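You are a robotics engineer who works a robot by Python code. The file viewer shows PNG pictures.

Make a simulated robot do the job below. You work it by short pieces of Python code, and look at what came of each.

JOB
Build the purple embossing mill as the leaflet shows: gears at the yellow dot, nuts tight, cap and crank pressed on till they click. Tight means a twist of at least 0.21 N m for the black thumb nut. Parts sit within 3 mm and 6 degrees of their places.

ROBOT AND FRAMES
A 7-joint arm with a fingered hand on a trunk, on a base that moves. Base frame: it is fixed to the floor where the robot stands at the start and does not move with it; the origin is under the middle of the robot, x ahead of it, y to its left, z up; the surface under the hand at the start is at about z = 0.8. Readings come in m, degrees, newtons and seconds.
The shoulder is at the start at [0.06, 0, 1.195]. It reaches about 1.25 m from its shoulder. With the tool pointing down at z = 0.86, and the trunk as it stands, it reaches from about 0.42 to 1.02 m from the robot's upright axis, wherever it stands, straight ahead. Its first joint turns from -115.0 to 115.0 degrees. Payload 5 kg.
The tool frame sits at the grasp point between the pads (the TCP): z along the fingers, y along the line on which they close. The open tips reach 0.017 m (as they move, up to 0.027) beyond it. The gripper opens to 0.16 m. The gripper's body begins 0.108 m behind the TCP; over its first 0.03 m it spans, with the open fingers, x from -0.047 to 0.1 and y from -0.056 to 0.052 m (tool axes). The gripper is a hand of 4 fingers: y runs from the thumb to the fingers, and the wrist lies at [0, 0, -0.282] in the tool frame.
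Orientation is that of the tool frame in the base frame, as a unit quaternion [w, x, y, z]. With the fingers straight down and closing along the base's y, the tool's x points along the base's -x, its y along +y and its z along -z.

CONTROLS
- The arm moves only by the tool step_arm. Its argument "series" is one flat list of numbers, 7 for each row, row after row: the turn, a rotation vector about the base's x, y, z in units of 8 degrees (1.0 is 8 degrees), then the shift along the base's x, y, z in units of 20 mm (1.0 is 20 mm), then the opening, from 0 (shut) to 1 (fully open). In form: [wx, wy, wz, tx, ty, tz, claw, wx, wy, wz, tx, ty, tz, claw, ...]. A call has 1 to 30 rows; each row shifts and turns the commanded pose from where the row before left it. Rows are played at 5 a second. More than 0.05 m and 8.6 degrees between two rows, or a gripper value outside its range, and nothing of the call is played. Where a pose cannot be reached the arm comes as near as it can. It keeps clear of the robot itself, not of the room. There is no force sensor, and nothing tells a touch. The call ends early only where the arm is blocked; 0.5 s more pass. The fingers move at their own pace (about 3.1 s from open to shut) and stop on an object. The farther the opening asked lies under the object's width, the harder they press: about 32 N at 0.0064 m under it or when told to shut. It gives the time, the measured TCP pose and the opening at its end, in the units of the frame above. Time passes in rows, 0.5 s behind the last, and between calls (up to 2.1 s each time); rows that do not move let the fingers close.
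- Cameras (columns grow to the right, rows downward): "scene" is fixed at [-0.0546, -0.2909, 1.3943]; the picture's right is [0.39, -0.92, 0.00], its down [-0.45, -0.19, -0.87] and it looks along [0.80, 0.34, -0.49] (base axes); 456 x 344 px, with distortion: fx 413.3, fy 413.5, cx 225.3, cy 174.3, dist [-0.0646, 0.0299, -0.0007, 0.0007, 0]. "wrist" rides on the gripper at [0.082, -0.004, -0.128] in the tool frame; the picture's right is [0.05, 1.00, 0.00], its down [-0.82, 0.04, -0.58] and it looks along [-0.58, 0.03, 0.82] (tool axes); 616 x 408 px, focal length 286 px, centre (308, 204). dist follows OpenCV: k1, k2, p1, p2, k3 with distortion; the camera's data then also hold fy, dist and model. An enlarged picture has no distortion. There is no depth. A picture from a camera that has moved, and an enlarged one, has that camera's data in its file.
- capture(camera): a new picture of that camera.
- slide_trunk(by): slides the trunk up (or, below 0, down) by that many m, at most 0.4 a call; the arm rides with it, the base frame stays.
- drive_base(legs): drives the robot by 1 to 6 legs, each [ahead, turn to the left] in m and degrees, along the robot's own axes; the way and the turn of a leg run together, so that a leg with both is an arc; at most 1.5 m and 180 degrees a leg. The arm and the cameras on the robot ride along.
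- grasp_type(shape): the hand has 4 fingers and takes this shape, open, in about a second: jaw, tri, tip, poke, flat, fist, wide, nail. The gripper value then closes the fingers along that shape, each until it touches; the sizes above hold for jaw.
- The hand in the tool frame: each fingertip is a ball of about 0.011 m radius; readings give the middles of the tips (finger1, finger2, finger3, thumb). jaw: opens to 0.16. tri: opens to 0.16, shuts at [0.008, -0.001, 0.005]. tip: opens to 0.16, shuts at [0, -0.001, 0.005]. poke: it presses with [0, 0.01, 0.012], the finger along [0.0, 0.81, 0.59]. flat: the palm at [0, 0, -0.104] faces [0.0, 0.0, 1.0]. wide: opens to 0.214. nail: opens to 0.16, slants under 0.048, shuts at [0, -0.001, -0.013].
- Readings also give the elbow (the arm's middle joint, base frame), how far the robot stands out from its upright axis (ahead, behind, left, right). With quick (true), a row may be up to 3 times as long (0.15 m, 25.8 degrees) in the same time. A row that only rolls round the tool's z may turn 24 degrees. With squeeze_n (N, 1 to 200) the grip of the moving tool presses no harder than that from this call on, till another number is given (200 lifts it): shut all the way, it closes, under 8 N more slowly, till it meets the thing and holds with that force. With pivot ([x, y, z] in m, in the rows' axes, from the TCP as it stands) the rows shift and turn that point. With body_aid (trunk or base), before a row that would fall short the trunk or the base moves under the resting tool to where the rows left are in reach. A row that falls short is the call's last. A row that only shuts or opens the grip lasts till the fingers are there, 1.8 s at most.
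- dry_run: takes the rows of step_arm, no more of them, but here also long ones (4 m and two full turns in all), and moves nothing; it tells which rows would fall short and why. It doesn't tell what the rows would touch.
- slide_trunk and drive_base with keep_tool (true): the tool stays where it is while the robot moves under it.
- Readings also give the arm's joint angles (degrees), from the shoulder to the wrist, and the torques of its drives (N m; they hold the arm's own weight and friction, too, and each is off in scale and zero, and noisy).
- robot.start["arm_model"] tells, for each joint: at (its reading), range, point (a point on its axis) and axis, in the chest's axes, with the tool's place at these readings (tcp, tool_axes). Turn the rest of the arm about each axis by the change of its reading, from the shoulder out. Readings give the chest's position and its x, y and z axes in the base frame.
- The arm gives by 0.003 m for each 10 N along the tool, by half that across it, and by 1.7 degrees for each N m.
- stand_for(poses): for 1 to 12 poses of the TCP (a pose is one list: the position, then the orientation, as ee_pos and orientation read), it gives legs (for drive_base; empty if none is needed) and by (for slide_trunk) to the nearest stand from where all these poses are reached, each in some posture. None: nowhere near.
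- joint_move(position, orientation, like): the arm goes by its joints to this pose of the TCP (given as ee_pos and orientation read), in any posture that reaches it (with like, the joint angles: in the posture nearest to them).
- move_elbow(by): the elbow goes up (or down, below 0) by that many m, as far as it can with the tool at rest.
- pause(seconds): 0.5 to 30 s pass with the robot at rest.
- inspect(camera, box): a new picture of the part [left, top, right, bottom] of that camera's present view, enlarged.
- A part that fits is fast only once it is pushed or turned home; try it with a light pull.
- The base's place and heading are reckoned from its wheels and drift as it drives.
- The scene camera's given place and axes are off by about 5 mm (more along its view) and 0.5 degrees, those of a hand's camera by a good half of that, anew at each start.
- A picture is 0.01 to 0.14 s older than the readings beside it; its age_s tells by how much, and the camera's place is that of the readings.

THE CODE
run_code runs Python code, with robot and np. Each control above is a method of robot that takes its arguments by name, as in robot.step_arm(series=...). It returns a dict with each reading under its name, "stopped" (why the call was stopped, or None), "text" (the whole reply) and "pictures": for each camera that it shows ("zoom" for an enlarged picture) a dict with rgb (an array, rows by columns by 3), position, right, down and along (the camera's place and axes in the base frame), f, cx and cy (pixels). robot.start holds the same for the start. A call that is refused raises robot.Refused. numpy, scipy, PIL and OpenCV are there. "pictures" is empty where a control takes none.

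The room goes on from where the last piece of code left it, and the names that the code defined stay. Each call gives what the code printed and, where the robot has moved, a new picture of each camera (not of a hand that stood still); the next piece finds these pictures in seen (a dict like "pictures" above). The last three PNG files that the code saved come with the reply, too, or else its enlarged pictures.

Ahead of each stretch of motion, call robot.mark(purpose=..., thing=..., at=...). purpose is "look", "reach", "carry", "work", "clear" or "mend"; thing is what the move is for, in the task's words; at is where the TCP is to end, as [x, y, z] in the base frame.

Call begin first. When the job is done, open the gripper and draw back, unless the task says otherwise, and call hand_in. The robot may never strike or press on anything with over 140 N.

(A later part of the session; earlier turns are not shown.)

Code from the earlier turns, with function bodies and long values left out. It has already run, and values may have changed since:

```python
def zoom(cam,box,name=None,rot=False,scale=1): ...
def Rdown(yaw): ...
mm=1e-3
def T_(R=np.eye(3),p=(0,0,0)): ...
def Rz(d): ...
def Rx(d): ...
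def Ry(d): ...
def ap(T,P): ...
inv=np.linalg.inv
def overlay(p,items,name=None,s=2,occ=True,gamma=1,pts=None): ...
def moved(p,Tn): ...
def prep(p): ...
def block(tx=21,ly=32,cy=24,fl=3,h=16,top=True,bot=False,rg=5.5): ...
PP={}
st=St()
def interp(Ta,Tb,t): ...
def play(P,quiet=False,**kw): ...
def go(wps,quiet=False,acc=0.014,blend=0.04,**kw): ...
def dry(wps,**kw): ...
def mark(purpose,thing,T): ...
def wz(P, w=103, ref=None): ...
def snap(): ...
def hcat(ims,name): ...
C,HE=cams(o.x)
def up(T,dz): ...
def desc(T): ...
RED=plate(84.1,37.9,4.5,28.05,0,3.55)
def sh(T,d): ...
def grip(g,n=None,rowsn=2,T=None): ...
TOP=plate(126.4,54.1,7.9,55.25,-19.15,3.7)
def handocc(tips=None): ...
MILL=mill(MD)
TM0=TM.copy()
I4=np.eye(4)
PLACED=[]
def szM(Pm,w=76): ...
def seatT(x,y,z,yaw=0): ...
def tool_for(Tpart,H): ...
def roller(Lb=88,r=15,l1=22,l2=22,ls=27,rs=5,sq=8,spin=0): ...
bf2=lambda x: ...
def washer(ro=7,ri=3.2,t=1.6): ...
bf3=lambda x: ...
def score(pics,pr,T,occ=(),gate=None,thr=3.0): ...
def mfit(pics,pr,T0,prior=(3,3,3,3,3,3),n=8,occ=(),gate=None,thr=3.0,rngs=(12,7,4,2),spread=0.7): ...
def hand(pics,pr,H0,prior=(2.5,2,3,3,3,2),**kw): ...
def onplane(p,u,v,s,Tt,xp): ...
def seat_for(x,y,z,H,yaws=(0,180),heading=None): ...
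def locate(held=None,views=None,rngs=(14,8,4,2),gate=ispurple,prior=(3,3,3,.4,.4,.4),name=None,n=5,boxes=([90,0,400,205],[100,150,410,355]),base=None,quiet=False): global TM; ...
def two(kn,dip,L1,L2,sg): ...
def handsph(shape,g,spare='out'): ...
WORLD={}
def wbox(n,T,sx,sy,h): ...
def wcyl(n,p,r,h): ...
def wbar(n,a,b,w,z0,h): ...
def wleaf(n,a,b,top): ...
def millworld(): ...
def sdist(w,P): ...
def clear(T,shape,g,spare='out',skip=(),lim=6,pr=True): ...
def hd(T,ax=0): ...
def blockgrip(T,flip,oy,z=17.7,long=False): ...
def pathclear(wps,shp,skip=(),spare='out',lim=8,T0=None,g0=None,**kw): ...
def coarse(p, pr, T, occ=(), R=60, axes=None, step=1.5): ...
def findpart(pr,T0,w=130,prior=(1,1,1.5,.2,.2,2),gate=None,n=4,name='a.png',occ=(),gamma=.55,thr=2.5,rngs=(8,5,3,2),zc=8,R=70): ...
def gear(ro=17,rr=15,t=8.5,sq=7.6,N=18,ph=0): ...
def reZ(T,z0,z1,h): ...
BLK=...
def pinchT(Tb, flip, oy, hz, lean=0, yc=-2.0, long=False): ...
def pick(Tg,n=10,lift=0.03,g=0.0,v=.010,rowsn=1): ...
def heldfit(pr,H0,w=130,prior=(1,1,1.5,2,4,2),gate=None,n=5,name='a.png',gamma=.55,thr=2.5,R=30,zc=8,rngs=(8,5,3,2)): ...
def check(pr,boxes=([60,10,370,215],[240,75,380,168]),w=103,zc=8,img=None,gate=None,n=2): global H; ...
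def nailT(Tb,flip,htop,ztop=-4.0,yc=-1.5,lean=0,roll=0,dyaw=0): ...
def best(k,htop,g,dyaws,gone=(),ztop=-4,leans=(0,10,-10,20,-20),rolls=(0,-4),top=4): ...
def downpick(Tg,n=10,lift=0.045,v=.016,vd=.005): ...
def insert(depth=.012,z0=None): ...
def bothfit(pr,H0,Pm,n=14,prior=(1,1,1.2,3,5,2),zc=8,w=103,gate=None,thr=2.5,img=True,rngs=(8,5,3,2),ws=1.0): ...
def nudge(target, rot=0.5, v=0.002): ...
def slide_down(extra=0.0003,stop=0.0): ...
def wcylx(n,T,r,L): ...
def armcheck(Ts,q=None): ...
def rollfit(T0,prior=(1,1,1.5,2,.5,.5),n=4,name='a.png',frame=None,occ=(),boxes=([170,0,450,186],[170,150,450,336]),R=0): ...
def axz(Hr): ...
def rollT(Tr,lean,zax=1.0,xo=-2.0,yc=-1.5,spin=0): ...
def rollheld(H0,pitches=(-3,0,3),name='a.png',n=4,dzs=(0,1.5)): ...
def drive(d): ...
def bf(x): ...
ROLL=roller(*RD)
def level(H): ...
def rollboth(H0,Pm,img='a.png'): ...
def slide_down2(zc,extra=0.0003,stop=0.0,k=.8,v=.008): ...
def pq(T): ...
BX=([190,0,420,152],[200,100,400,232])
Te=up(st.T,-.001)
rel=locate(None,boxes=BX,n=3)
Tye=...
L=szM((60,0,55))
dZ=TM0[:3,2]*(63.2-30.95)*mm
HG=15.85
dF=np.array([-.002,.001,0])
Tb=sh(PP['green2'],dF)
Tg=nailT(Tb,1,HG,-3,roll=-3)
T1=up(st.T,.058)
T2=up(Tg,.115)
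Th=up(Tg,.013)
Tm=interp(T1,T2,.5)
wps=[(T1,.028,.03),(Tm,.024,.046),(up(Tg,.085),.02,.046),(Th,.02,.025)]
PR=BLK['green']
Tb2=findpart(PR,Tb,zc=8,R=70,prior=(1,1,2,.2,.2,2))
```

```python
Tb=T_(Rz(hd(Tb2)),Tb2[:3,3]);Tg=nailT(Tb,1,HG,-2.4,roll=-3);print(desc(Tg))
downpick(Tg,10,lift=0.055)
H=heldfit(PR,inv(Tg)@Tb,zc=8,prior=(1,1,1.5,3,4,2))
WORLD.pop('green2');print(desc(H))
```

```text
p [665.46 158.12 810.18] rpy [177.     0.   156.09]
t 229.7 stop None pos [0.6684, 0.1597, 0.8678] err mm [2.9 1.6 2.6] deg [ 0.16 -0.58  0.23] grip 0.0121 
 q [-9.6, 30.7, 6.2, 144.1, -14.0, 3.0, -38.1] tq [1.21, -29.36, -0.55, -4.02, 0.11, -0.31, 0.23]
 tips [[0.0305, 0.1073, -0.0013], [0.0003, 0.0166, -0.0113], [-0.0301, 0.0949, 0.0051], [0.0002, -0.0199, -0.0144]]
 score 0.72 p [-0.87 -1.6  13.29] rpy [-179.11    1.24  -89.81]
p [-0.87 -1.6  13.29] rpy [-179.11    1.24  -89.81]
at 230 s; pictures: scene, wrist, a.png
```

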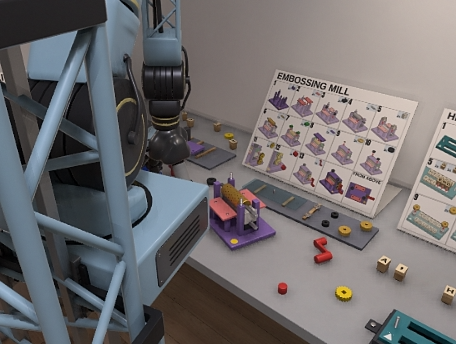

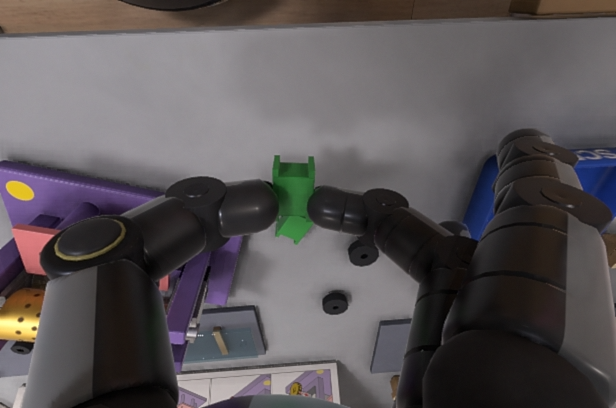

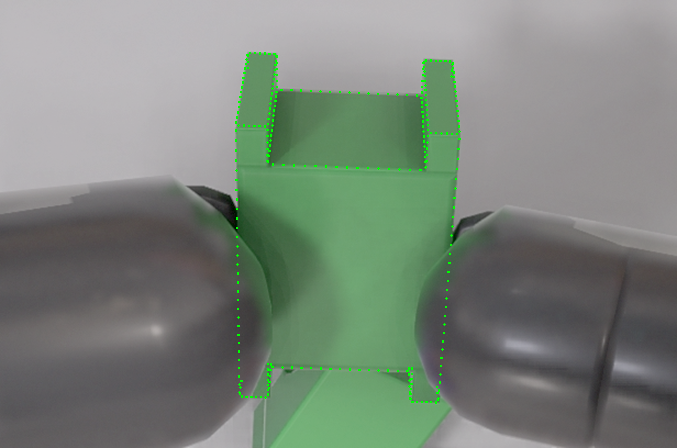

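```python
TM=sh(TM0,[-.002,.001,.0003]);SEAT=seat_for(-55.26,0,63.7,H,heading=52)
Th=tool_for(up(SEAT,.027),H);print(desc(Th),hd(Th,1))
Ta=up(Th,.022);T1=interp(st.T,Ta,.35);T1[2,3]=Ta[2,3]
wps=[(T1,0,.035),(Ta,0,.035),(Th,0,.010)]
pathclear(wps,'nail',spare='both',blend=.02,g0=.011)
mark('carry','green block',tool_for(SEAT,H))
go(wps,blend=.02)
BS=([60,10,370,215],[240,75,380,168])
H=heldfit(PR,H,zc=8,R=0,n=3);rel=locate((PR,H),boxes=BS,name='b.png');print('PART',desc(rel@H))
```

```text
p [734.28  45.69 914.51] rpy [178.76  -0.89 142.62] 52.6034466267067
path clearance []
t 231.9 stop None pos [0.7375, 0.0443, 0.9151] err mm [ 3.2 -1.4  0.6] deg [-0.   -0.11  0.41] grip 0.0121 
 q [9.3, 26.6, 9.5, 136.1, -8.8, 17.5, -45.9] tq [1.13, -31.93, -0.56, -7.43, 0.07, -0.57, 0.16]
 score 0.74 p [-0.86 -1.53 13.12] rpy [-178.92    0.91  -89.87]
 locate score 0.45 dev [-0.11  0.21  0.56] [-0.1  -0.11 -0.44] sd [0.07 0.05 0.11]
PART p [-55.58   0.14  90.32] rpy [0.31 0.44 0.49]
at 232 s; pictures: scene, wrist, a.png, b.png
```

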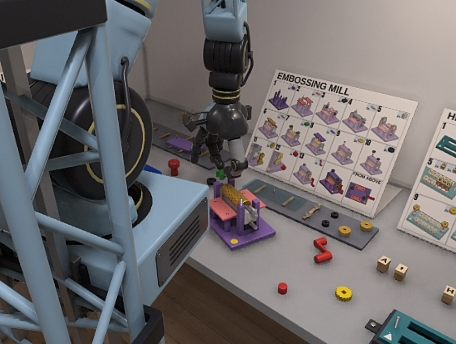

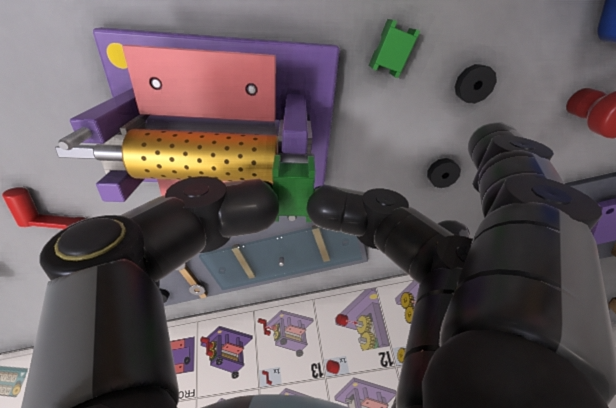

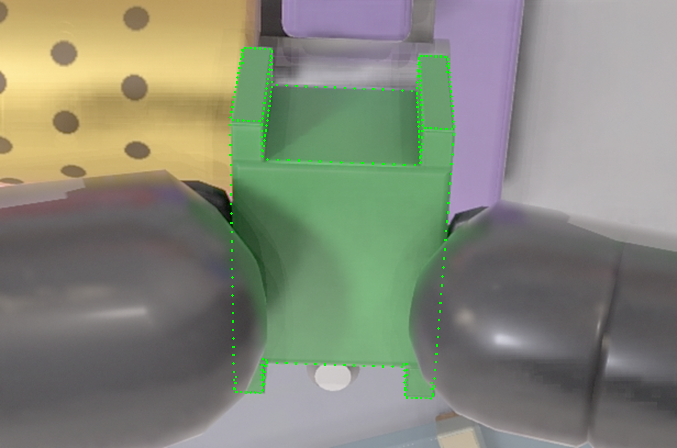

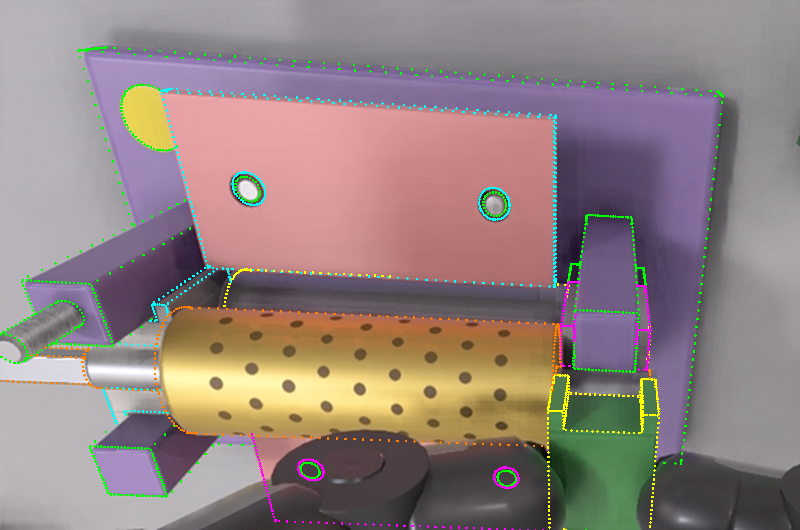

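```python
go([(nudge(up(SEAT,.0178),rot=.5),0,.005)])
rel=locate((PR,H),boxes=BS,n=3)
H=bothfit(PR,H,(-55,0,88),n=6,zc=8,w=130);print('PART',desc(rel@H))
```

```text
t 232.8 stop None pos [0.7365, 0.0449, 0.9076] err mm [ 2.5 -0.6  1.9] deg [ 0.04 -0.47  0.65] grip 0.0121 
 q [8.7, 27.6, 9.0, 136.2, -9.2, 16.3, -45.5] tq [0.89, -31.52, -1.02, -8.13, 0.1, -0.49, 0.24]
 locate score 0.45 dev [ 0.9   0.7  -0.96] [-0.29 -0.32 -0.22] sd [0.07 0.05 0.11]
 score 0.60 p [-55.99  -1.11  83.11] rpy [0.67 0.03 0.77]
PART p [-55.99  -1.11  83.11] rpy [0.67 0.03 0.77]
at 233 s; pictures: scene, wrist, a.png
```

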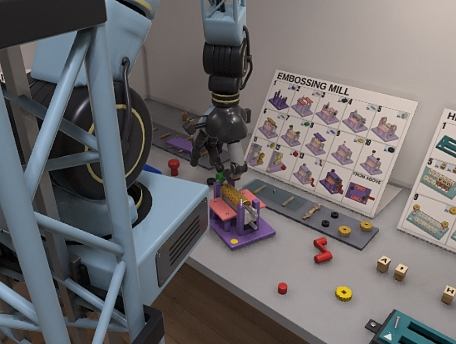

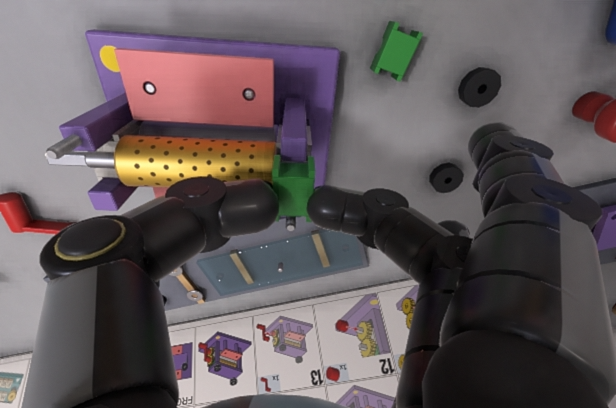

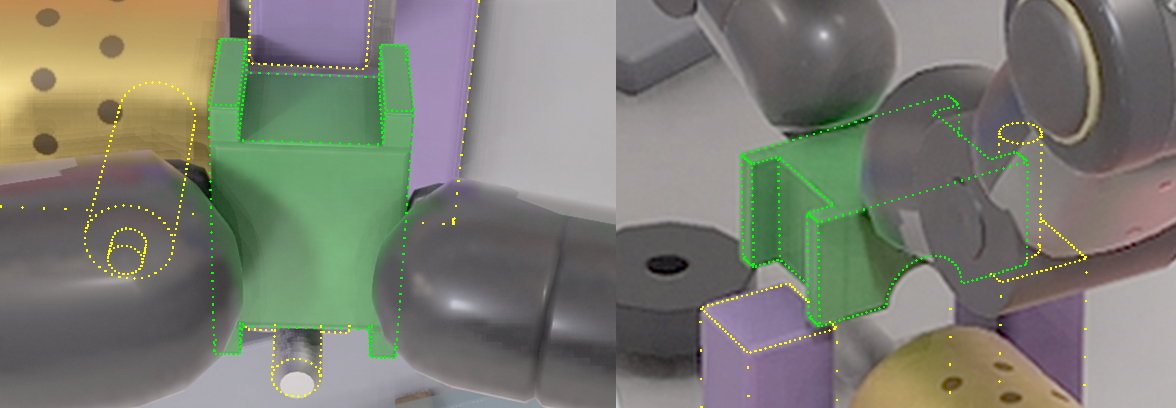

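```python
Tn=nudge(up(SEAT,.0178),rot=0.3)
go([(Tn,0,.002),(up(Tn,-.007),0,.003)],blend=.0005)
rel=locate((PR,H),boxes=BS,n=3)
H=bothfit(PR,H,(-55,0,85),n=4,zc=8,w=130);print('PART',desc(rel@H),desc(H))
```

```text
t 234.0 stop None pos [0.7385, 0.0439, 0.8987] err mm [ 4.  -0.4  1.6] deg [-0.01 -0.78  0.3 ] grip 0.0121 
 q [8.3, 28.8, 8.4, 136.0, -9.3, 15.3, -45.0] tq [0.67, -31.49, -1.16, -6.64, 0.04, -0.37, 0.15]
 locate score 0.47 dev [-0.5   0.34  0.82] [ 0.03 -0.03  0.11] sd [0.07 0.04 0.11]
 score 0.62 p [-55.41   0.31  73.69] rpy [-0.13 -0.29 -0.52]
PART p [-55.41   0.31  73.69] rpy [-0.13 -0.29 -0.52] p [-0.33 -1.78 12.49] rpy [-179.33    1.67  -89.24]
at 234 s; pictures: scene, wrist, a.png
```

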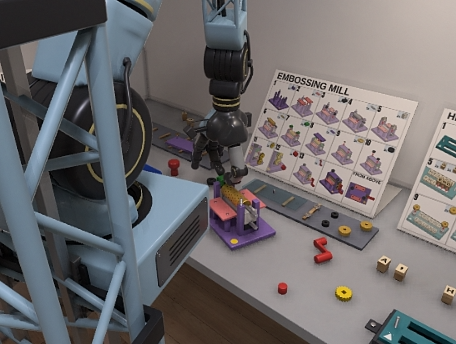

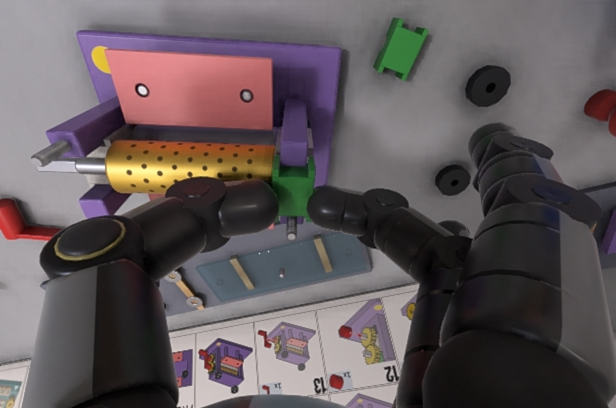

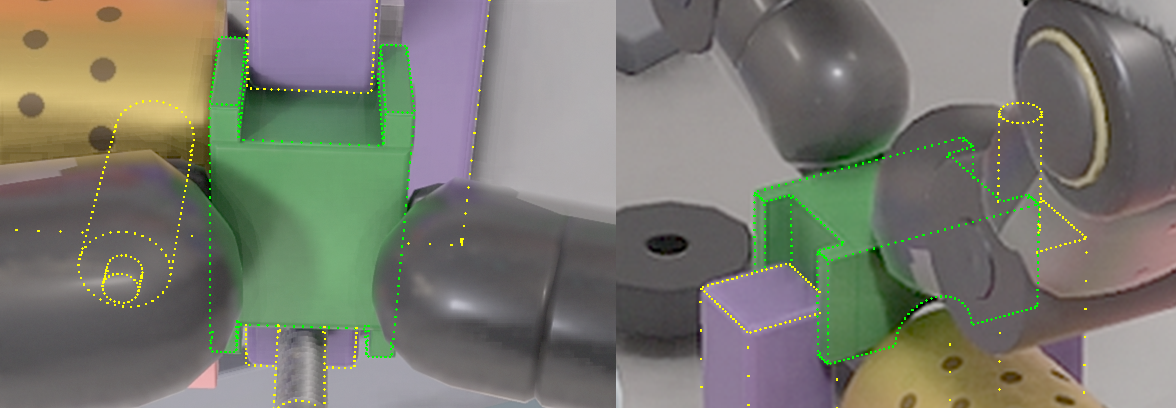

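```python
go([(up(st.T,-.0045),0,.003)],quiet=True)
mark('clear','green block',up(st.T,.04))
grip(0.022,rowsn=1)
rel=locate(None,boxes=BS,n=3)
Hs=bothfit(PR,inv(rel)@SEAT,(-55,0,75),n=5,zc=8,w=130,prior=(.7,.7,2.5,3,3,1));print('PART',desc(rel@Hs))
```

```text
t 236.2 stop None pos [0.7374, 0.0442, 0.8952] err mm [ 2.9 -0.1  2.6] deg [-0.01 -0.78  0.3 ] grip 0.0218 
 q [8.1, 29.3, 8.1, 136.0, -9.5, 14.7, -44.9] tq [0.78, -31.41, -0.61, -6.89, 0.21, -0.45, 0.08]
 tips [0.0, 0.0221, -0.011] [0.0006, -0.0239, -0.0142]
 locate score 0.47 dev [-0.    0.02 -0.19] [-0.04  0.2  -0.08] sd [0.07 0.04 0.12]
 score 0.60 p [-55.01  -0.19  63.88] rpy [ 0.95 -2.29 -1.18]
PART p [-55.01  -0.19  63.88] rpy [ 0.95 -2.29 -1.18]
at 236 s; pictures: scene, wrist, a.png
```

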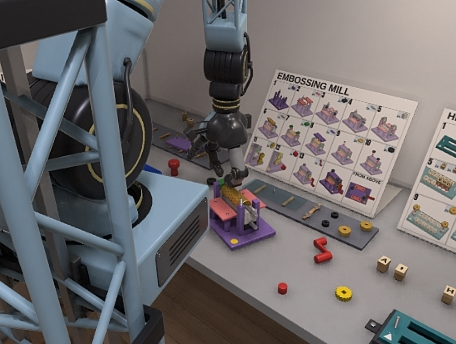

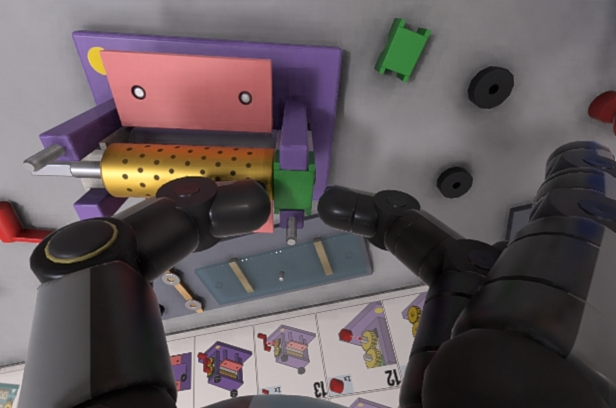

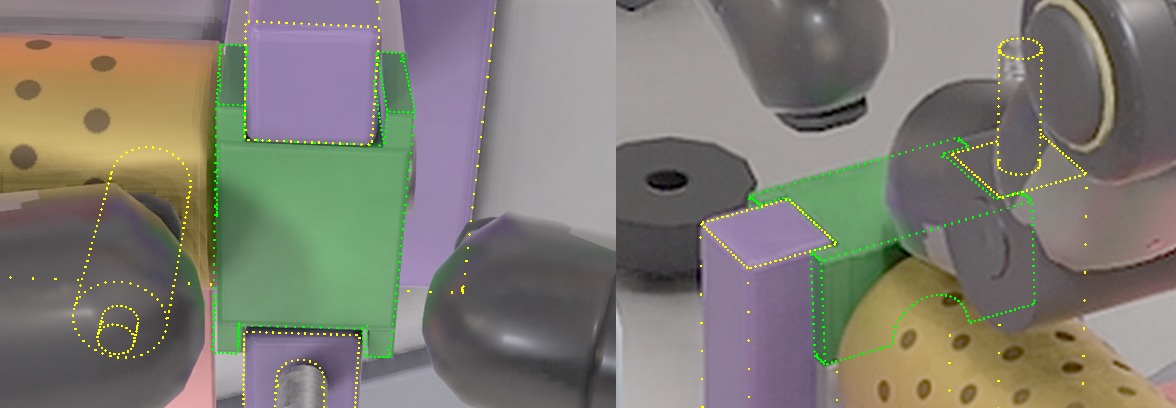

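```python
PLACED.append(('green2',PR,SEAT.copy()))
Tb=sh(PP['green1'],dF);Tb[2,3]=.797;Tg=nailT(Tb,1,HG,-2.4,roll=-1.5,lean=0)
T1=up(st.T,.028);Th=up(Tg,.013);T2=sh(up(Tg,.108),[.004,.004,0])
wps=[(T1,.022,.025),(T2,.02,.035),(sh(up(Tg,.04),[.002,.002,0]),.02,.025),(Th,.02,.015)]
pathclear(wps,'nail',blend=.02,lim=10)
mark('reach','green block',Tg)
go(wps,blend=.02)
Tb2=findpart(PR,Tb,zc=8,R=70,prior=(1,1,2,.2,.2,2))
```

```text
path clearance [(6.7, ('yelin', 'thumb'))]
t 238.6 stop None pos [0.7335, 0.1373, 0.8268] err mm [2.3 1.2 3.3] deg [ 0.01 -0.3   0.48] grip 0.0205 
 q [-10.0, 38.3, 1.7, 135.1, -4.6, 5.0, -23.1] tq [1.56, -36.92, -1.26, -4.8, 0.05, -0.52, 0.07]
 score 0.65 p [729.08 134.21 796.85] rpy [   0.17   -0.06 -142.55]
at 239 s; pictures: scene, wrist, a.png
```

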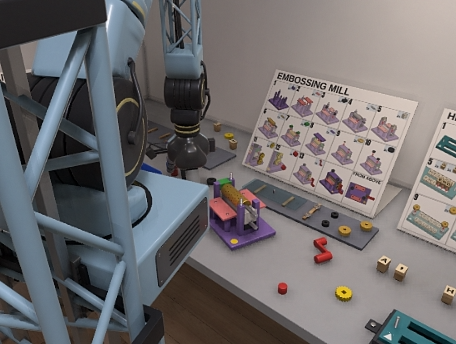

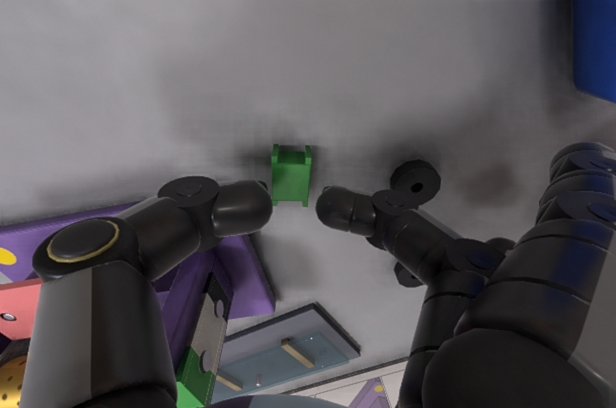

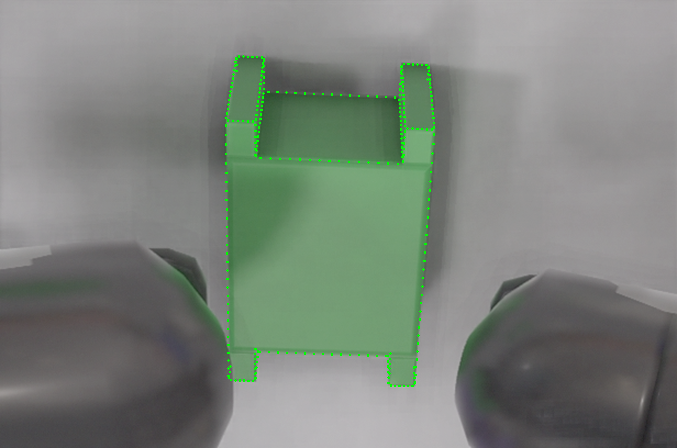

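```python
Tb=T_(Rz(hd(Tb2)),Tb2[:3,3]);Tg=nailT(Tb,1,HG,-2.4,roll=-2);print(desc(Tg))
clear(Tg,'nail',20,'both',skip=('green1',),lim=10)
Tc=st.T@HE;Wn2=moved(wz(np.array((793,182,803))*mm,103,moved(st.w,Tc)),Tc)
downpick(Tg,10,lift=0.06)
H=heldfit(PR,inv(Tg)@Tb,zc=8,prior=(1,1,1.5,3,4,2))
WORLD.pop('green1');print(desc(H))
```

```text
p [730.34 135.17 810.36] rpy [178.     0.   127.45]
   [(0.6, 'table', 'spare'), (5.6, 'nut2', 'spare'), (6.8, 'base', 'thumb')]
t 241.8 stop None pos [0.7332, 0.1335, 0.8734] err mm [ 2.9 -1.7  3. ] deg [-0.03 -0.41  0.44] grip 0.0121 
 q [-8.7, 31.8, 2.8, 136.5, -4.4, 9.5, -23.0] tq [0.91, -32.47, -1.69, -6.31, 0.17, -0.35, 0.2]
 tips [[0.0298, 0.0952, 0.0043], [0.0009, 0.0157, -0.0116], [-0.0301, 0.0961, 0.004], [0.0001, -0.0197, -0.0129]]
 score 0.63 p [ 0.1  -1.49 13.4 ] rpy [-179.23   -0.22  -89.78]
p [ 0.1  -1.49 13.4 ] rpy [-179.23   -0.22  -89.78]
at 242 s; pictures: scene, wrist, a.png
```

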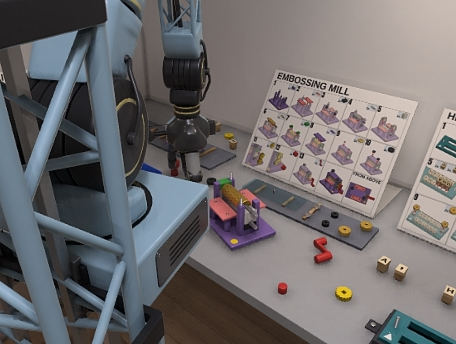

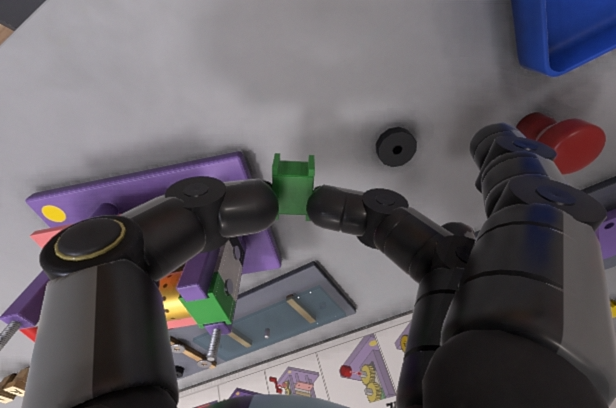

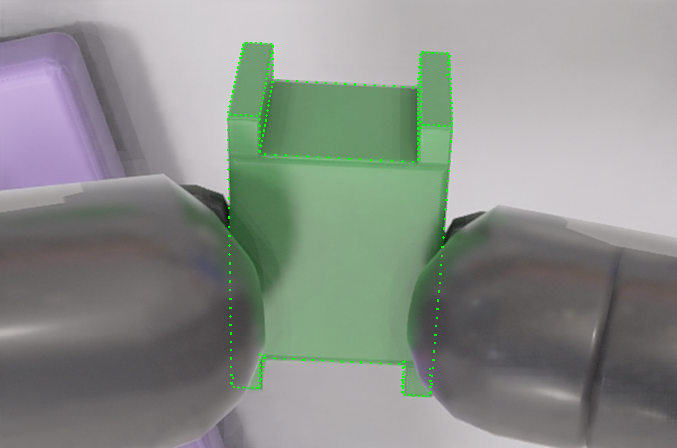

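```python
TM=sh(TM0,[-.002,.001,.0003]);SEAT=seat_for(55.26,0,63.7,H,heading=-128)
Th=tool_for(up(SEAT,.027),H);print(desc(Th),hd(Th,1))
T1=T_(Rdown(10),[.728,.115,.942]);Tm=T_(Rdown(-55),[.70,.035,.948]);Ta=up(Th,.026)
wps=[(T1,0,.04),(Tm,0,.046),(Ta,0,.046),(Th,0,.010)]
pathclear(wps,'nail',spare='both',blend=.02,g0=.011,lim=15);dry(wps)
mark('carry','green block',tool_for(SEAT,H))
go(wps,blend=.02)
H=heldfit(PR,H,zc=8,R=0,n=3);rel=locate((PR,H),boxes=BS,name='b.png');print('PART',desc(rel@H))
```

```text
p [665.47 -44.4  914.57] rpy [-179.78   -0.78  -37.35] -127.3445151611373
path clearance [(13.1, ('stud1', 'thumb'))]
26 rows: every row is in reach
fingertips at the last pose, as now bent (base frame): [[0.635, -0.138, 0.913], [0.659, -0.057, 0.929], [0.587, -0.103, 0.913], [0.68, -0.028, 0.93]]
t 247.4 stop None pos [0.669, -0.0462, 0.916] err mm [ 3.5 -1.8  1.4] deg [-0.43  0.75  0.87] grip 0.0114 
 q [-16.3, 26.9, -32.3, 143.6, 46.5, 18.4, 68.0] tq [1.0, -26.93, -5.01, -5.77, 0.08, -0.33, 0.15]
 score 0.68 p [ 0.32 -1.73 13.01] rpy [-179.82    3.12  -89.87]
 locate score 0.47 dev [1.84 0.99 0.15] [-1.01 -0.2  -1.16] sd [0.08 0.05 0.12]
PART p [56.23  1.98 90.94] rpy [  -0.38   -2.32 -178.73]
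at 247 s; pictures: scene, wrist, a.png, b.png
```

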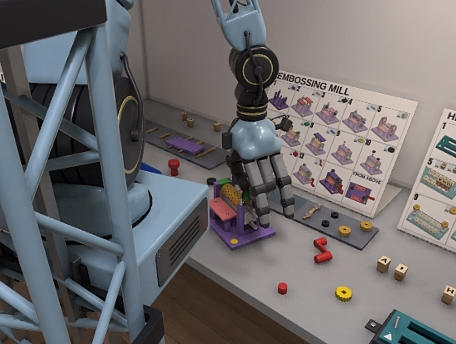

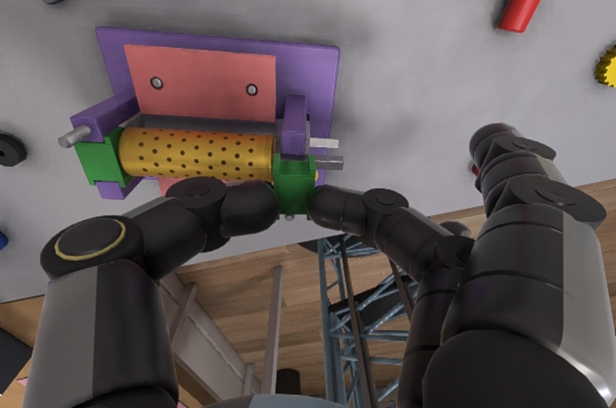

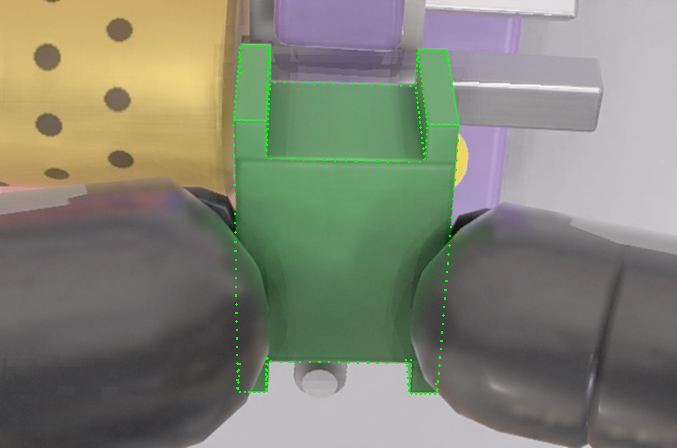

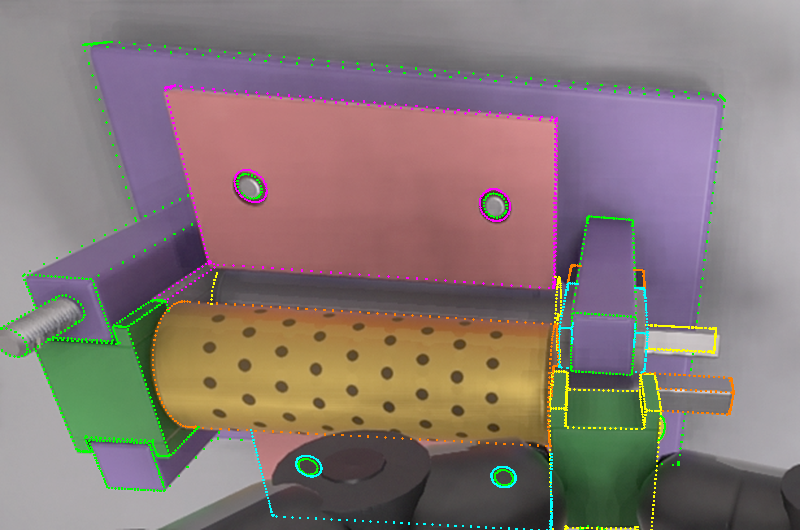

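```python
go([(nudge(up(SEAT,.0178),rot=.5),0,.005)])
rel=locate((PR,H),boxes=BS,n=3)
H=bothfit(PR,H,(55,0,88),n=6,zc=8,w=130);print('PART',desc(rel@H))
```

```text
t 248.2 stop None pos [0.6683, -0.0444, 0.906] err mm [ 3.5 -2.3  0.8] deg [0.   0.6  0.04] grip 0.0114 
 q [-16.5, 28.4, -31.7, 143.3, 47.6, 18.1, 68.9] tq [0.65, -28.4, -5.23, -6.43, 0.0, -0.29, 0.22]
 locate score 0.48 dev [ 0.34 -0.61 -0.64] [ 0.36 -0.21  0.42] sd [0.08 0.04 0.12]
 score 0.72 p [54.52  0.44 81.56] rpy [  -1.12   -1.69 -179.85]
PART p [54.52  0.44 81.56] rpy [  -1.12   -1.69 -179.85]
at 248 s; pictures: scene, wrist, a.png
```

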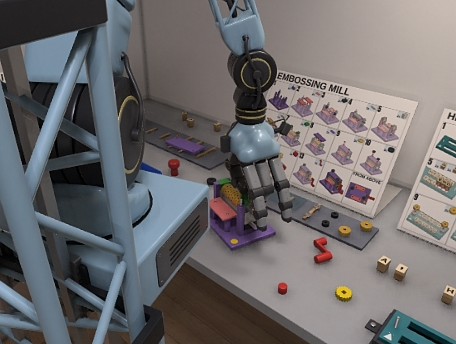

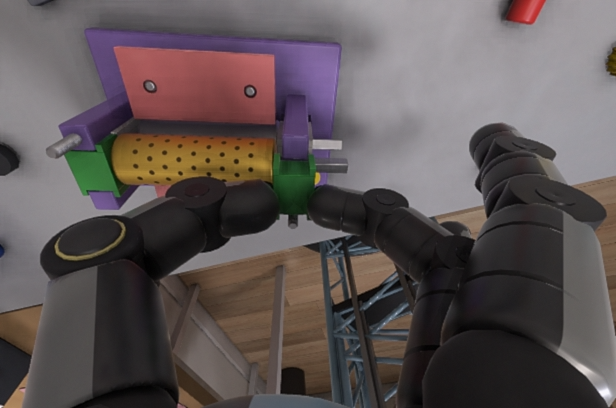

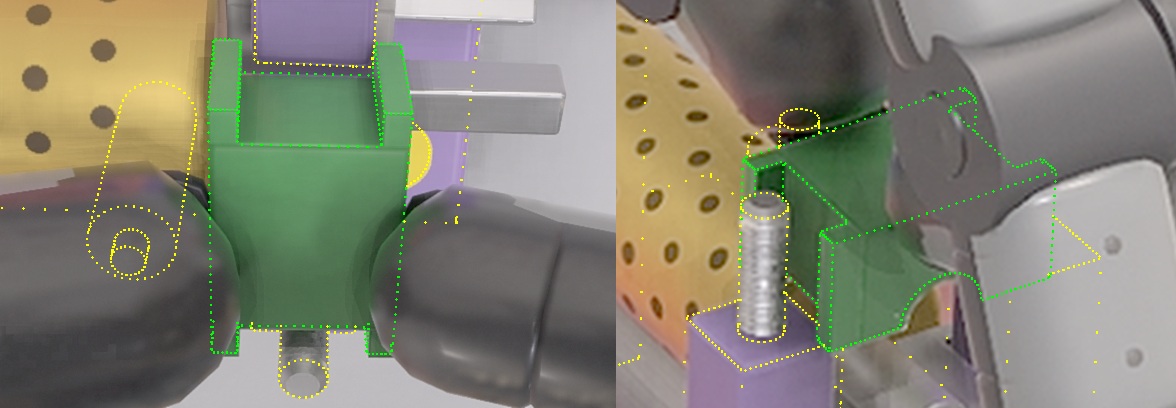

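```python
Tn=nudge(up(sh(SEAT,[.0002,0,0]),.0175),rot=0.3)
go([(Tn,0,.002),(up(Tn,-.007),0,.003)],blend=.0005)
rel=locate((PR,H),boxes=BS,n=3)
H=bothfit(PR,H,(55,0,85),n=4,zc=8,w=130);print('PART',desc(rel@H),desc(H))
```

```text
t 249.5 stop None pos [0.6673, -0.0422, 0.9005] err mm [3.2 0.3 2.7] deg [-0.16  0.4   0.3 ] grip 0.0113 
 q [-16.0, 29.4, -30.8, 143.1, 48.2, 17.6, 68.7] tq [1.75, -28.61, -4.97, -6.17, 0.2, -0.31, 0.05]
 locate score 0.46 dev [-0.3  -0.6  -0.76] [0.15 0.18 0.01] sd [0.08 0.05 0.13]
 score 0.69 p [54.85 -0.22 75.17] rpy [ -0.9   -1.36 179.85]
PART p [54.85 -0.22 75.17] rpy [ -0.9   -1.36 179.85] p [ 0.55 -1.8  13.36] rpy [179.13   3.31 -89.56]
at 249 s; pictures: scene, wrist, a.png
```

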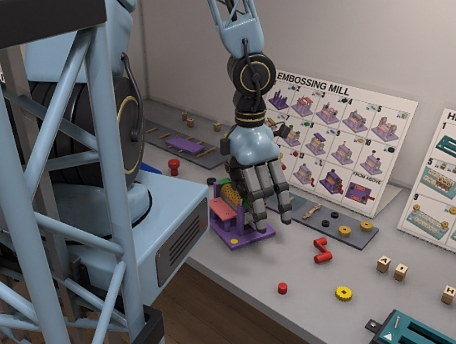

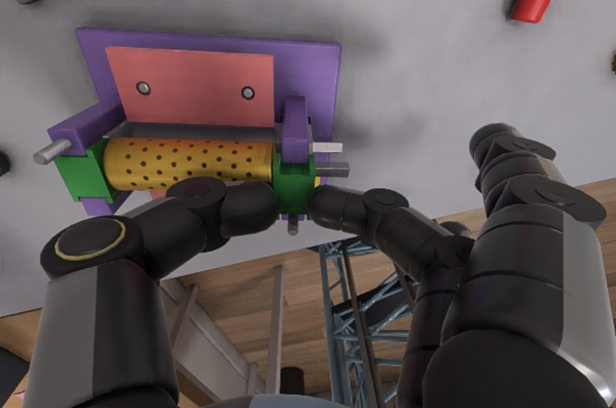

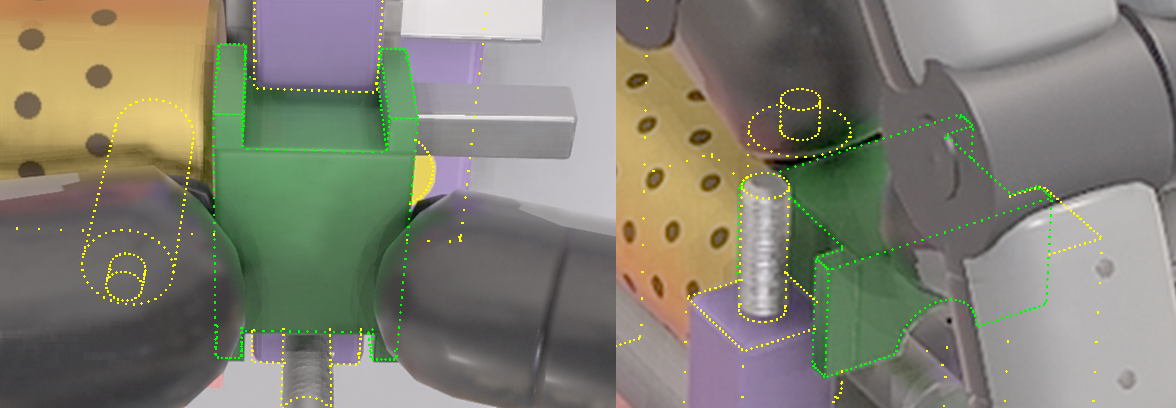

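```python
go([(up(st.T,-.0063),0,.003)],quiet=True)
mark('clear','green block',up(st.T,.04))
grip(0.022,rowsn=1)
rel=locate(None,boxes=BS,n=3)
Hs=bothfit(PR,inv(rel)@SEAT,(55,0,75),n=5,zc=8,w=130,prior=(.7,.7,2.5,3,3,1));print('PART',desc(rel@Hs))
print(desc(PP['top']),TOP[0],WORLD['top'],WORLD['stick1'],WORLD['stick2'])
```

```text
t 251.7 stop None pos [0.6654, -0.0437, 0.894] err mm [ 1.3 -1.2  2.5] deg [-0.02  0.47  0.19] grip 0.0218 
 q [-14.5, 29.9, -29.3, 143.2, 49.4, 16.7, 67.3] tq [1.7, -27.65, -3.97, -5.09, 0.1, -0.38, 0.22]
 tips [0.0001, 0.0223, -0.0117] [0.0, -0.0228, -0.0142]
 locate score 0.44 dev [ 0.17  1.04 -1.07] [ 0.06 -0.33 -0.15] sd [0.08 0.05 0.12]
 score 0.59 p [55.13  0.55 63.33] rpy [   0.27    0.11 -179.85]
PART p [55.13  0.55 63.33] rpy [   0.27    0.11 -179.85]
p [1014.11  300.43  811.86] rpy [   0.      0.   -106.35] {'k': 'box', 'lo': array([-0.0632, -0.0271,  0.    ]), 'hi': array([0.0632, 0.0271, 0.0079]), 'n': 12, 'e': True} ('b', array([[-0.2815,  0.9596,  0.    ,  1.0141],
       [-0.9596, -0.2815, -0.    ,  0.3004],
       [-0.    ,  0.    ,  1.    ,  0.8119],
       [ 0.    ,  0.    ,  0.    ,  1.    ]]), array([0.0632, 0.0271, 0.004 ])) ('b', array([[ 0.9428,  0.3333,  0.    ,  1.0415],
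       [-0.3333,  0.9428, -0.    ,  0.3298],
       [-0.    ,  0.    ,  1.    ,  0.8045],
       [ 0.    ,  0.    ,  0.    ,  1.    ]]), array([0.0536, 0.004 , 0.0032])) ('b', array([[ 0.9386,  0.3451,  0.    ,  1.0265],
       [-0.3451,  0.9386, -0.    ,  0.2822],
       [-0.    ,  0.    ,  1.    ,  0.8045],
       [ 0.    ,  0.    ,  0.    ,  1.    ]]), array([0.0527, 0.004 , 0.0032]))
at 252 s; pictures: scene, wrist, a.png
```

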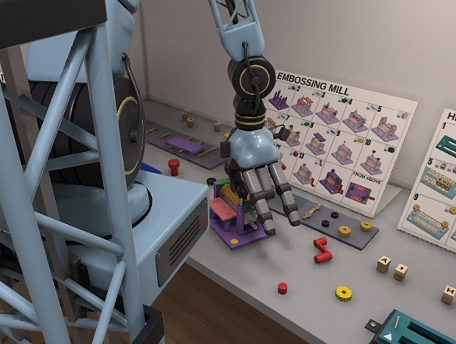

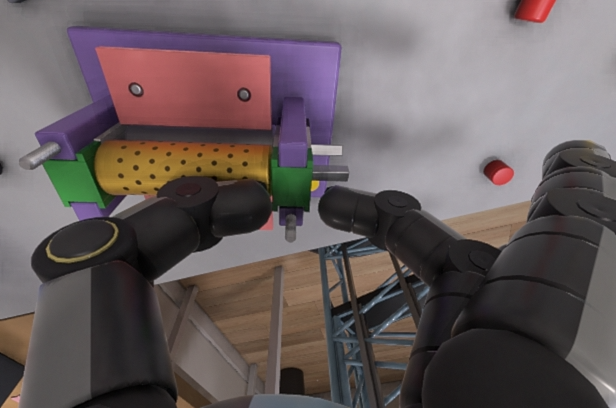

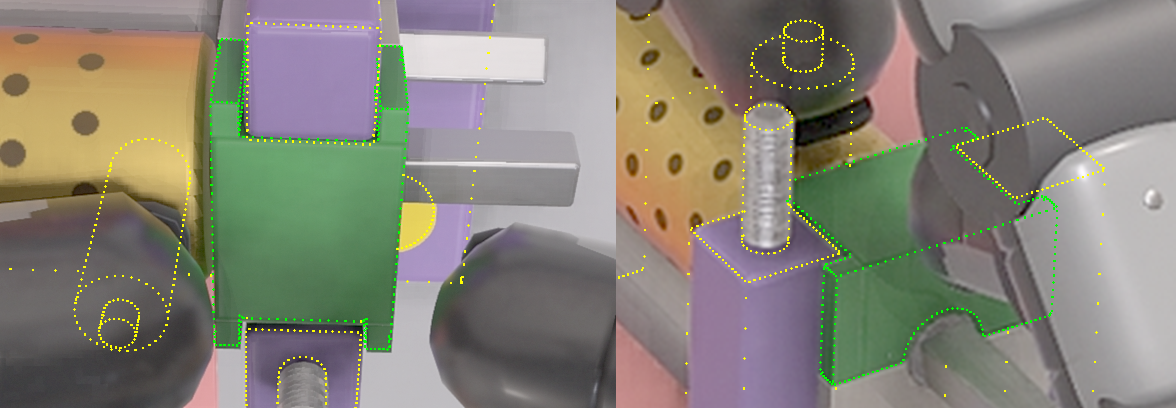

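```python
PLACED.append(('green1',PR,SEAT.copy()))
for T,r in st.log:
    if r['t']<100: print(r['t'],r['shape'],desc(T),r['grip_width'],r['fingertips'][1],r['fingertips'][3])
print(RED[0])
```

```text
8.2 nail p [1000.  180.  875.] rpy [180.   0. 165.] 0.0491 [-0.0001, 0.0351, -0.0097] [-0.0001, -0.0372, -0.0132]
10.3 nail p [998.79 183.16 815.9 ] rpy [177.7 -12.  164.6] 0.0397 [0.0, 0.0301, -0.0123] [0.0003, -0.0332, -0.0133]
11.3 nail p [998.11 183.94 806.43] rpy [178.8 -12.  164.6] 0.0406 [-0.0002, 0.0287, -0.0138] [0.0003, -0.0332, -0.0133]
12.2 nail p [997.17 180.56 806.73] rpy [178.8 -12.  164.6] 0.0282 [0.0001, 0.0211, -0.0132] [-0.0004, -0.0251, -0.0158]
13.7 nail p [997.17 180.56 806.73] rpy [178.8 -12.  164.6] 0.012 [-0.0007, 0.0101, -0.0131] [-0.0009, -0.025, -0.0132]
15.0 nail p [994.38 179.13 810.9 ] rpy [178.8 -11.  164.6] 0.0288 [-0.0004, 0.026, -0.0123] [0.0005, -0.0286, -0.0126]
16.7 nail p [989.89 162.73 807.9 ] rpy [178.8 -11.  164.6] 0.0431 [-0.0003, 0.0333, -0.0117] [-0.0003, -0.0351, -0.0137]
18.4 nail p [994.02 174.74 806.8 ] rpy [178.8 -11.  164.7] 0.0402 [0.0004, 0.03, -0.0122] [0.0002, -0.033, -0.0149]
19.9 nail p [994.02 174.74 806.8 ] rpy [178.8 -11.  164.7] 0.0286 [0.0001, 0.0233, -0.0115] [-0.0005, -0.0295, -0.0139]
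21.2 nail p [994.02 174.74 831.8 ] rpy [178.8 -11.  164.7] 0.0276 [0.0004, 0.0236, -0.0104] [-0.0001, -0.0292, -0.0133]
24.8 nail p [667.09  33.15 875.16] rpy [ 178.87  -11.4  -127.82] 0.0276 [0.0004, 0.0236, -0.0104] [-0.0001, -0.0292, -0.0133]
26.1 nail p [671.71  25.1  861.53] rpy [ 179.02  -11.46 -127.89] 0.0276 [0.0004, 0.0236, -0.0104] [-0.0001, -0.0292, -0.0133]
27.0 nail p [671.33  25.91 855.49] rpy [ 178.84  -11.61 -127.9 ] 0.0275 [0.0004, 0.0236, -0.0104] [-0.0001, -0.0292, -0.0133]
28.5 nail p [671.33  25.91 855.49] rpy [ 178.84  -11.61 -127.9 ] 0.046 [0.0002, 0.0325, -0.0113] [-0.0004, -0.0342, -0.0145]
30.2 nail p [686.33  45.91 965.49] rpy [-180.    0. -135.] 0.0706 [-0.0003, 0.0461, 0.0052] [-0.0002, -0.0479, 0.0019]
35.2 jaw p [1082.99  478.56  870.81] rpy [180.   0. 157.] 0.0615 [0.0004, 0.0417, 0.0071] [-0.0005, -0.0429, 0.0044]
36.9 jaw p [1081.24  475.62  823.82] rpy [180.    0.  156.2] 0.0491 [-0.0011, 0.0348, 0.007] [-0.0007, -0.037, 0.0034]
37.6 jaw p [1081.24  475.62  824.32] rpy [179.    0.  156.2] 0.039 [0.0, 0.0296, 0.0059] [-0.0001, -0.0334, 0.0042]
38.3 jaw p [1081.24  475.62  824.32] rpy [179.    0.  156.2] 0.035 [0.0002, 0.026, 0.0054] [-0.0002, -0.0292, 0.0041]
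39.3 jaw p [1081.24  475.62  849.32] rpy [179.    0.  156.2] 0.0349 [0.0004, 0.0254, 0.0062] [0.0, -0.0313, 0.0039]
43.6 jaw p [730.32 -21.78 920.79] rpy [-179.11    0.42 -128.67] 0.0 [-0.0001, 0.0095, 0.0063] [-0.0003, -0.0082, 0.003]
48.2 nail p [840.64 154.04 973.61] rpy [180.     0.   119.16] 0.0829 [0.0007, 0.0499, 0.0059] [-0.0004, -0.0565, 0.0038]
51.8 nail p [923.93 272.34 839.28] rpy [175.66  -4.38  27.39] 0.0402 [-0.0005, 0.0316, -0.0117] [-0.0001, -0.0329, -0.0146]
53.2 nail p [924.25 271.07 804.69] rpy [175.75  -4.43  27.2 ] 0.0402 [-0.0005, 0.0316, -0.0117] [-0.0001, -0.0329, -0.0146]
54.4 nail p [924.35 271.01 804.  ] rpy [177.35  -4.43  27.2 ] 0.0402 [-0.0005, 0.0316, -0.0117] [-0.0001, -0.0329, -0.0146]
55.9 nail p [924.35 271.01 804.  ] rpy [177.35  -4.43  27.2 ] 0.0286 [-0.0003, 0.0235, -0.0117] [0.0002, -0.0293, -0.0139]
57.2 nail p [924.35 271.01 834.  ] rpy [177.35  -4.43  27.2 ] 0.0281 [-0.0003, 0.0235, -0.0117] [0.0003, -0.0287, -0.0129]
61.0 nail p [742.43 -29.74 872.27] rpy [179.89   1.15  52.37] 0.0281 [-0.0003, 0.0235, -0.0117] [-0.0002, -0.0277, -0.012]
62.0 nail p [733.32 -24.46 862.31] rpy [-179.65    1.22   52.32] 0.0281 [-0.0003, 0.0235, -0.0117] [-0.0002, -0.0277, -0.012]
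63.0 nail p [733.07 -23.87 854.37] rpy [-179.62    1.64   52.2 ] 0.0283 [-0.0003, 0.0235, -0.0117] [-0.0002, -0.0277, -0.012]
64.7 nail p [733.07 -23.87 854.37] rpy [-179.62    1.64   52.2 ] 0.0467 [-0.0001, 0.0332, -0.0119] [0.0, -0.0346, -0.0136]
66.6 nail p [763.07  16.13 969.37] rpy [180.   0.  48.] 0.0851 [-0.0004, 0.0465, 0.0053] [0.0004, -0.0479, 0.002]
71.4 tip p [1114.27  237.56  857.12] rpy [180.     0.    12.64] 0.0311 [-0.0005, 0.0225, 0.0053] [-0.0003, -0.0287, 0.0035]
73.3 tip p [1117.45  235.97  813.82] rpy [180.   -9.   12.3] 0.0303 [0.0, 0.0243, 0.0061] [-0.0003, -0.0287, 0.0035]
74.8 tip p [1112.05  235.3   863.53] rpy [180.    0.   12.3] 0.0384 [0.0001, 0.0298, 0.0054] [0.0, -0.0313, 0.0042]
81.4 nail p [1112.05  235.3   822.53] rpy [180.    0.   12.3] 0.0206 [0.0002, 0.0195, -0.0125] [-0.0002, -0.0229, -0.0143]
82.7 nail p [1112.61  237.73  810.91] rpy [180.     0.    12.56] 0.0206 [0.0002, 0.0195, -0.0125] [-0.0002, -0.0229, -0.0143]
84.9 nail p [1113.07  237.01  839.91] rpy [180.     0.    12.56] 0.0128 [-0.0001, 0.0157, -0.0124] [0.0006, -0.0196, -0.0136]
88.9 nail p [668.01 -45.42 918.24] rpy [-178.59    1.12  -37.68] 0.0128 [-0.0001, 0.0157, -0.0124] [0.0006, -0.0196, -0.0136]
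90.0 nail p [669.11 -44.52 907.  ] rpy [-178.27    0.41  -37.82] 0.0128 [-0.0001, 0.0157, -0.0124] [0.0006, -0.0196, -0.0136]
90.8 nail p [667.29 -44.47 903.93] rpy [-178.44    0.22  -38.54] 0.0128 [-0.0001, 0.0157, -0.0124] [0.0006, -0.0196, -0.0136]
92.4 nail p [667.26 -44.14 890.7 ] rpy [-178.76   -0.23  -38.32] 0.0128 [-0.0001, 0.0157, -0.0124] [0.0006, -0.0196, -0.0136]
94.2 nail p [667.82 -44.3  838.8 ] rpy [-178.76   -0.23  -38.32] 0.0128 [-0.0001, 0.0157, -0.0124] [0.0006, -0.0196, -0.0136]
95.7 nail p [667.82 -44.3  838.8 ] rpy [-178.76   -0.23  -38.32] 0.0223 [0.0002, 0.0211, -0.0119] [0.0002, -0.0242, -0.0139]
99.7 nail p [740.63 228.76 832.4 ] rpy [178.    -5.   -96.39] 0.029 [0.0, 0.0248, -0.0119] [0.0, -0.0282, -0.0138]
{'k': 'box', 'lo': array([-0.042 , -0.0189,  0.    ]), 'hi': array([0.042 , 0.0189, 0.0045]), 'n': 12, 'e': True}
at 252 s; pictures: none, as the robot has not moved
```

```python
def flatT(Tb,head,htop,ztop,yc=-1.5,lean=0,roll=0,xo=0):
    R=Rdown(head)@Ry(lean)@Rx(roll)
    return T_(R,ap(Tb,np.array([0,0,htop])*mm)-R@(np.array([xo,yc,ztop])*mm))
Tb=sh(PP['top'],dF);Tb[2,3]=.8105
for head in (hd(Tb)+90,hd(Tb)+270):
  for roll in (0,-2):
    Tg=flatT(Tb,head,7.9,-2.6,roll=roll);print(round(head),desc(Tg),clear(Tg,'nail',50,'out',skip=('top',),lim=12,pr=False),clear(Tg,'nail',44,'both',skip=('top',),lim=8,pr=False))
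Tg=flatT(Tb,hd(Tb)+90,7.9,-2.6,roll=0)
T1=up(st.T,.035);Tm=T_(Rdown(-72),[.82,.12,.955]);Th=up(Tg,.014)
wps=[(T1,.024,.03),(Tm,.04,.046),(up(Tg,.075),.05,.046),(Th,.05,.02)]
pathclear(wps,'nail',blend=.03,lim=12);r=dry(wps)
```

```text
-16 p [1013.55  301.    815.8 ] rpy [180.     0.    73.65] [(6.8, 'stick2', 'thumb'), (11.6, 'mat', 'thumb')] [(2.8, 'table', 'spare'), (6.6, 'stick2', 'thumb'), (7.6, 'mat', 'spare')]
-16 p [1013.64  300.98  815.85] rpy [178.     0.    73.65] [(5.7, 'stick2', 'thumb'), (10.3, 'mat', 'thumb')] [(5.5, 'stick2', 'thumb'), (6.1, 'table', 'spare')]
164 p [1010.67  301.85  815.8 ] rpy [-180.      0.   -106.35] [(8.0, 'stick2', 'finger'), (11.6, 'mat', 'thumb')] [(2.8, 'table', 'spare'), (7.6, 'stick2', 'finger')]
164 p [1010.59  301.87  815.85] rpy [ 178.      0.   -106.35] [(7.6, 'stick2', 'thumb'), (10.3, 'mat', 'thumb')] [(6.1, 'table', 'spare'), (7.5, 'stick2', 'thumb')]
path clearance [(6.0, ('yelin', 'thumb')), (11.3, ('stud1', 'thumb')), (11.7, ('col1-1', 'thumb'))]
20 rows: every row is in reach
fingertips at the last pose, as now bent (base frame): [[1.143, 0.296, 0.846], [1.037, 0.295, 0.844], [1.127, 0.238, 0.847], [0.994, 0.307, 0.846]]
at 252 s; pictures: scene, wrist
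```

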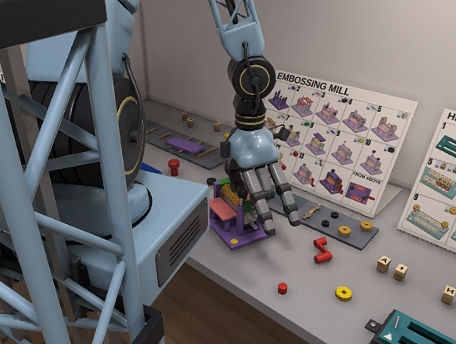

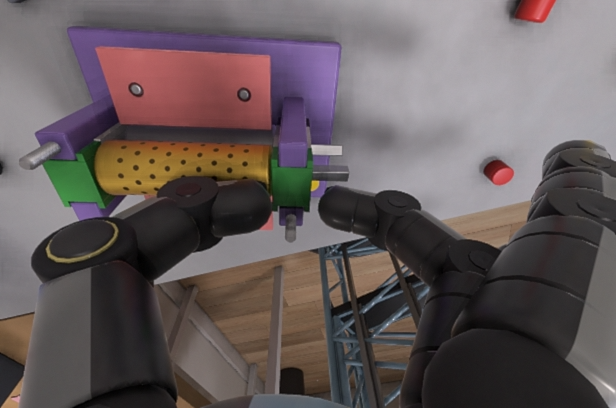

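```python
mark('reach','purple top plate',Tg)
go(wps,blend=.03,acc=.018);print(st.r['fingertips'])
def widefit(pr,T0,boxes,prior=(1.5,1.5,2,.3,.3,1),n=5,gate=None,frame=None,occ=(),name='a.png',R=0,rngs=(12,7,4,2)):
    snap();Tc=(st.T if frame is None else frame);pics=[moved(prep(zoom('wrist',b)),Tc@HE) for b in boxes];oc=[(handocc(),Tc)]+list(occ)
    if R: T0=coarse(pics[0],pr,T0,oc,R,axes=[(1,0,0),(0,1,0)])
    T=mfit(pics,pr,T0,prior,n=n,occ=oc,thr=2.5,rngs=rngs,gate=gate)
    if name: hcat([overlay(p,[(pr,T)],s=1,gamma=.7) for p in pics],name)
    st.wp=pics;return T
Tb2=widefit(TOP,Tb,([170,10,430,182],[180,140,420,299]),R=30)
```

```text
t 256.0 stop None pos [1.0155, 0.302, 0.8312] err mm [1.9 1.  1.4] deg [-0.71 -0.39  0.34] grip 0.049 
 q [-27.6, 56.2, -11.3, 84.8, 13.6, 40.2, 26.3] tq [1.69, -51.74, -4.3, -12.49, 0.12, -0.48, 0.04]
[[0.0301, 0.1238, -0.0142], [-0.0004, 0.0341, -0.0109], [-0.0298, 0.1239, -0.0153], [0.0003, -0.037, -0.0127]]
 score 0.74 p [1012.57  297.99  811.45] rpy [  -0.04    0.33 -106.63]
at 256 s; pictures: scene, wrist, a.png
```

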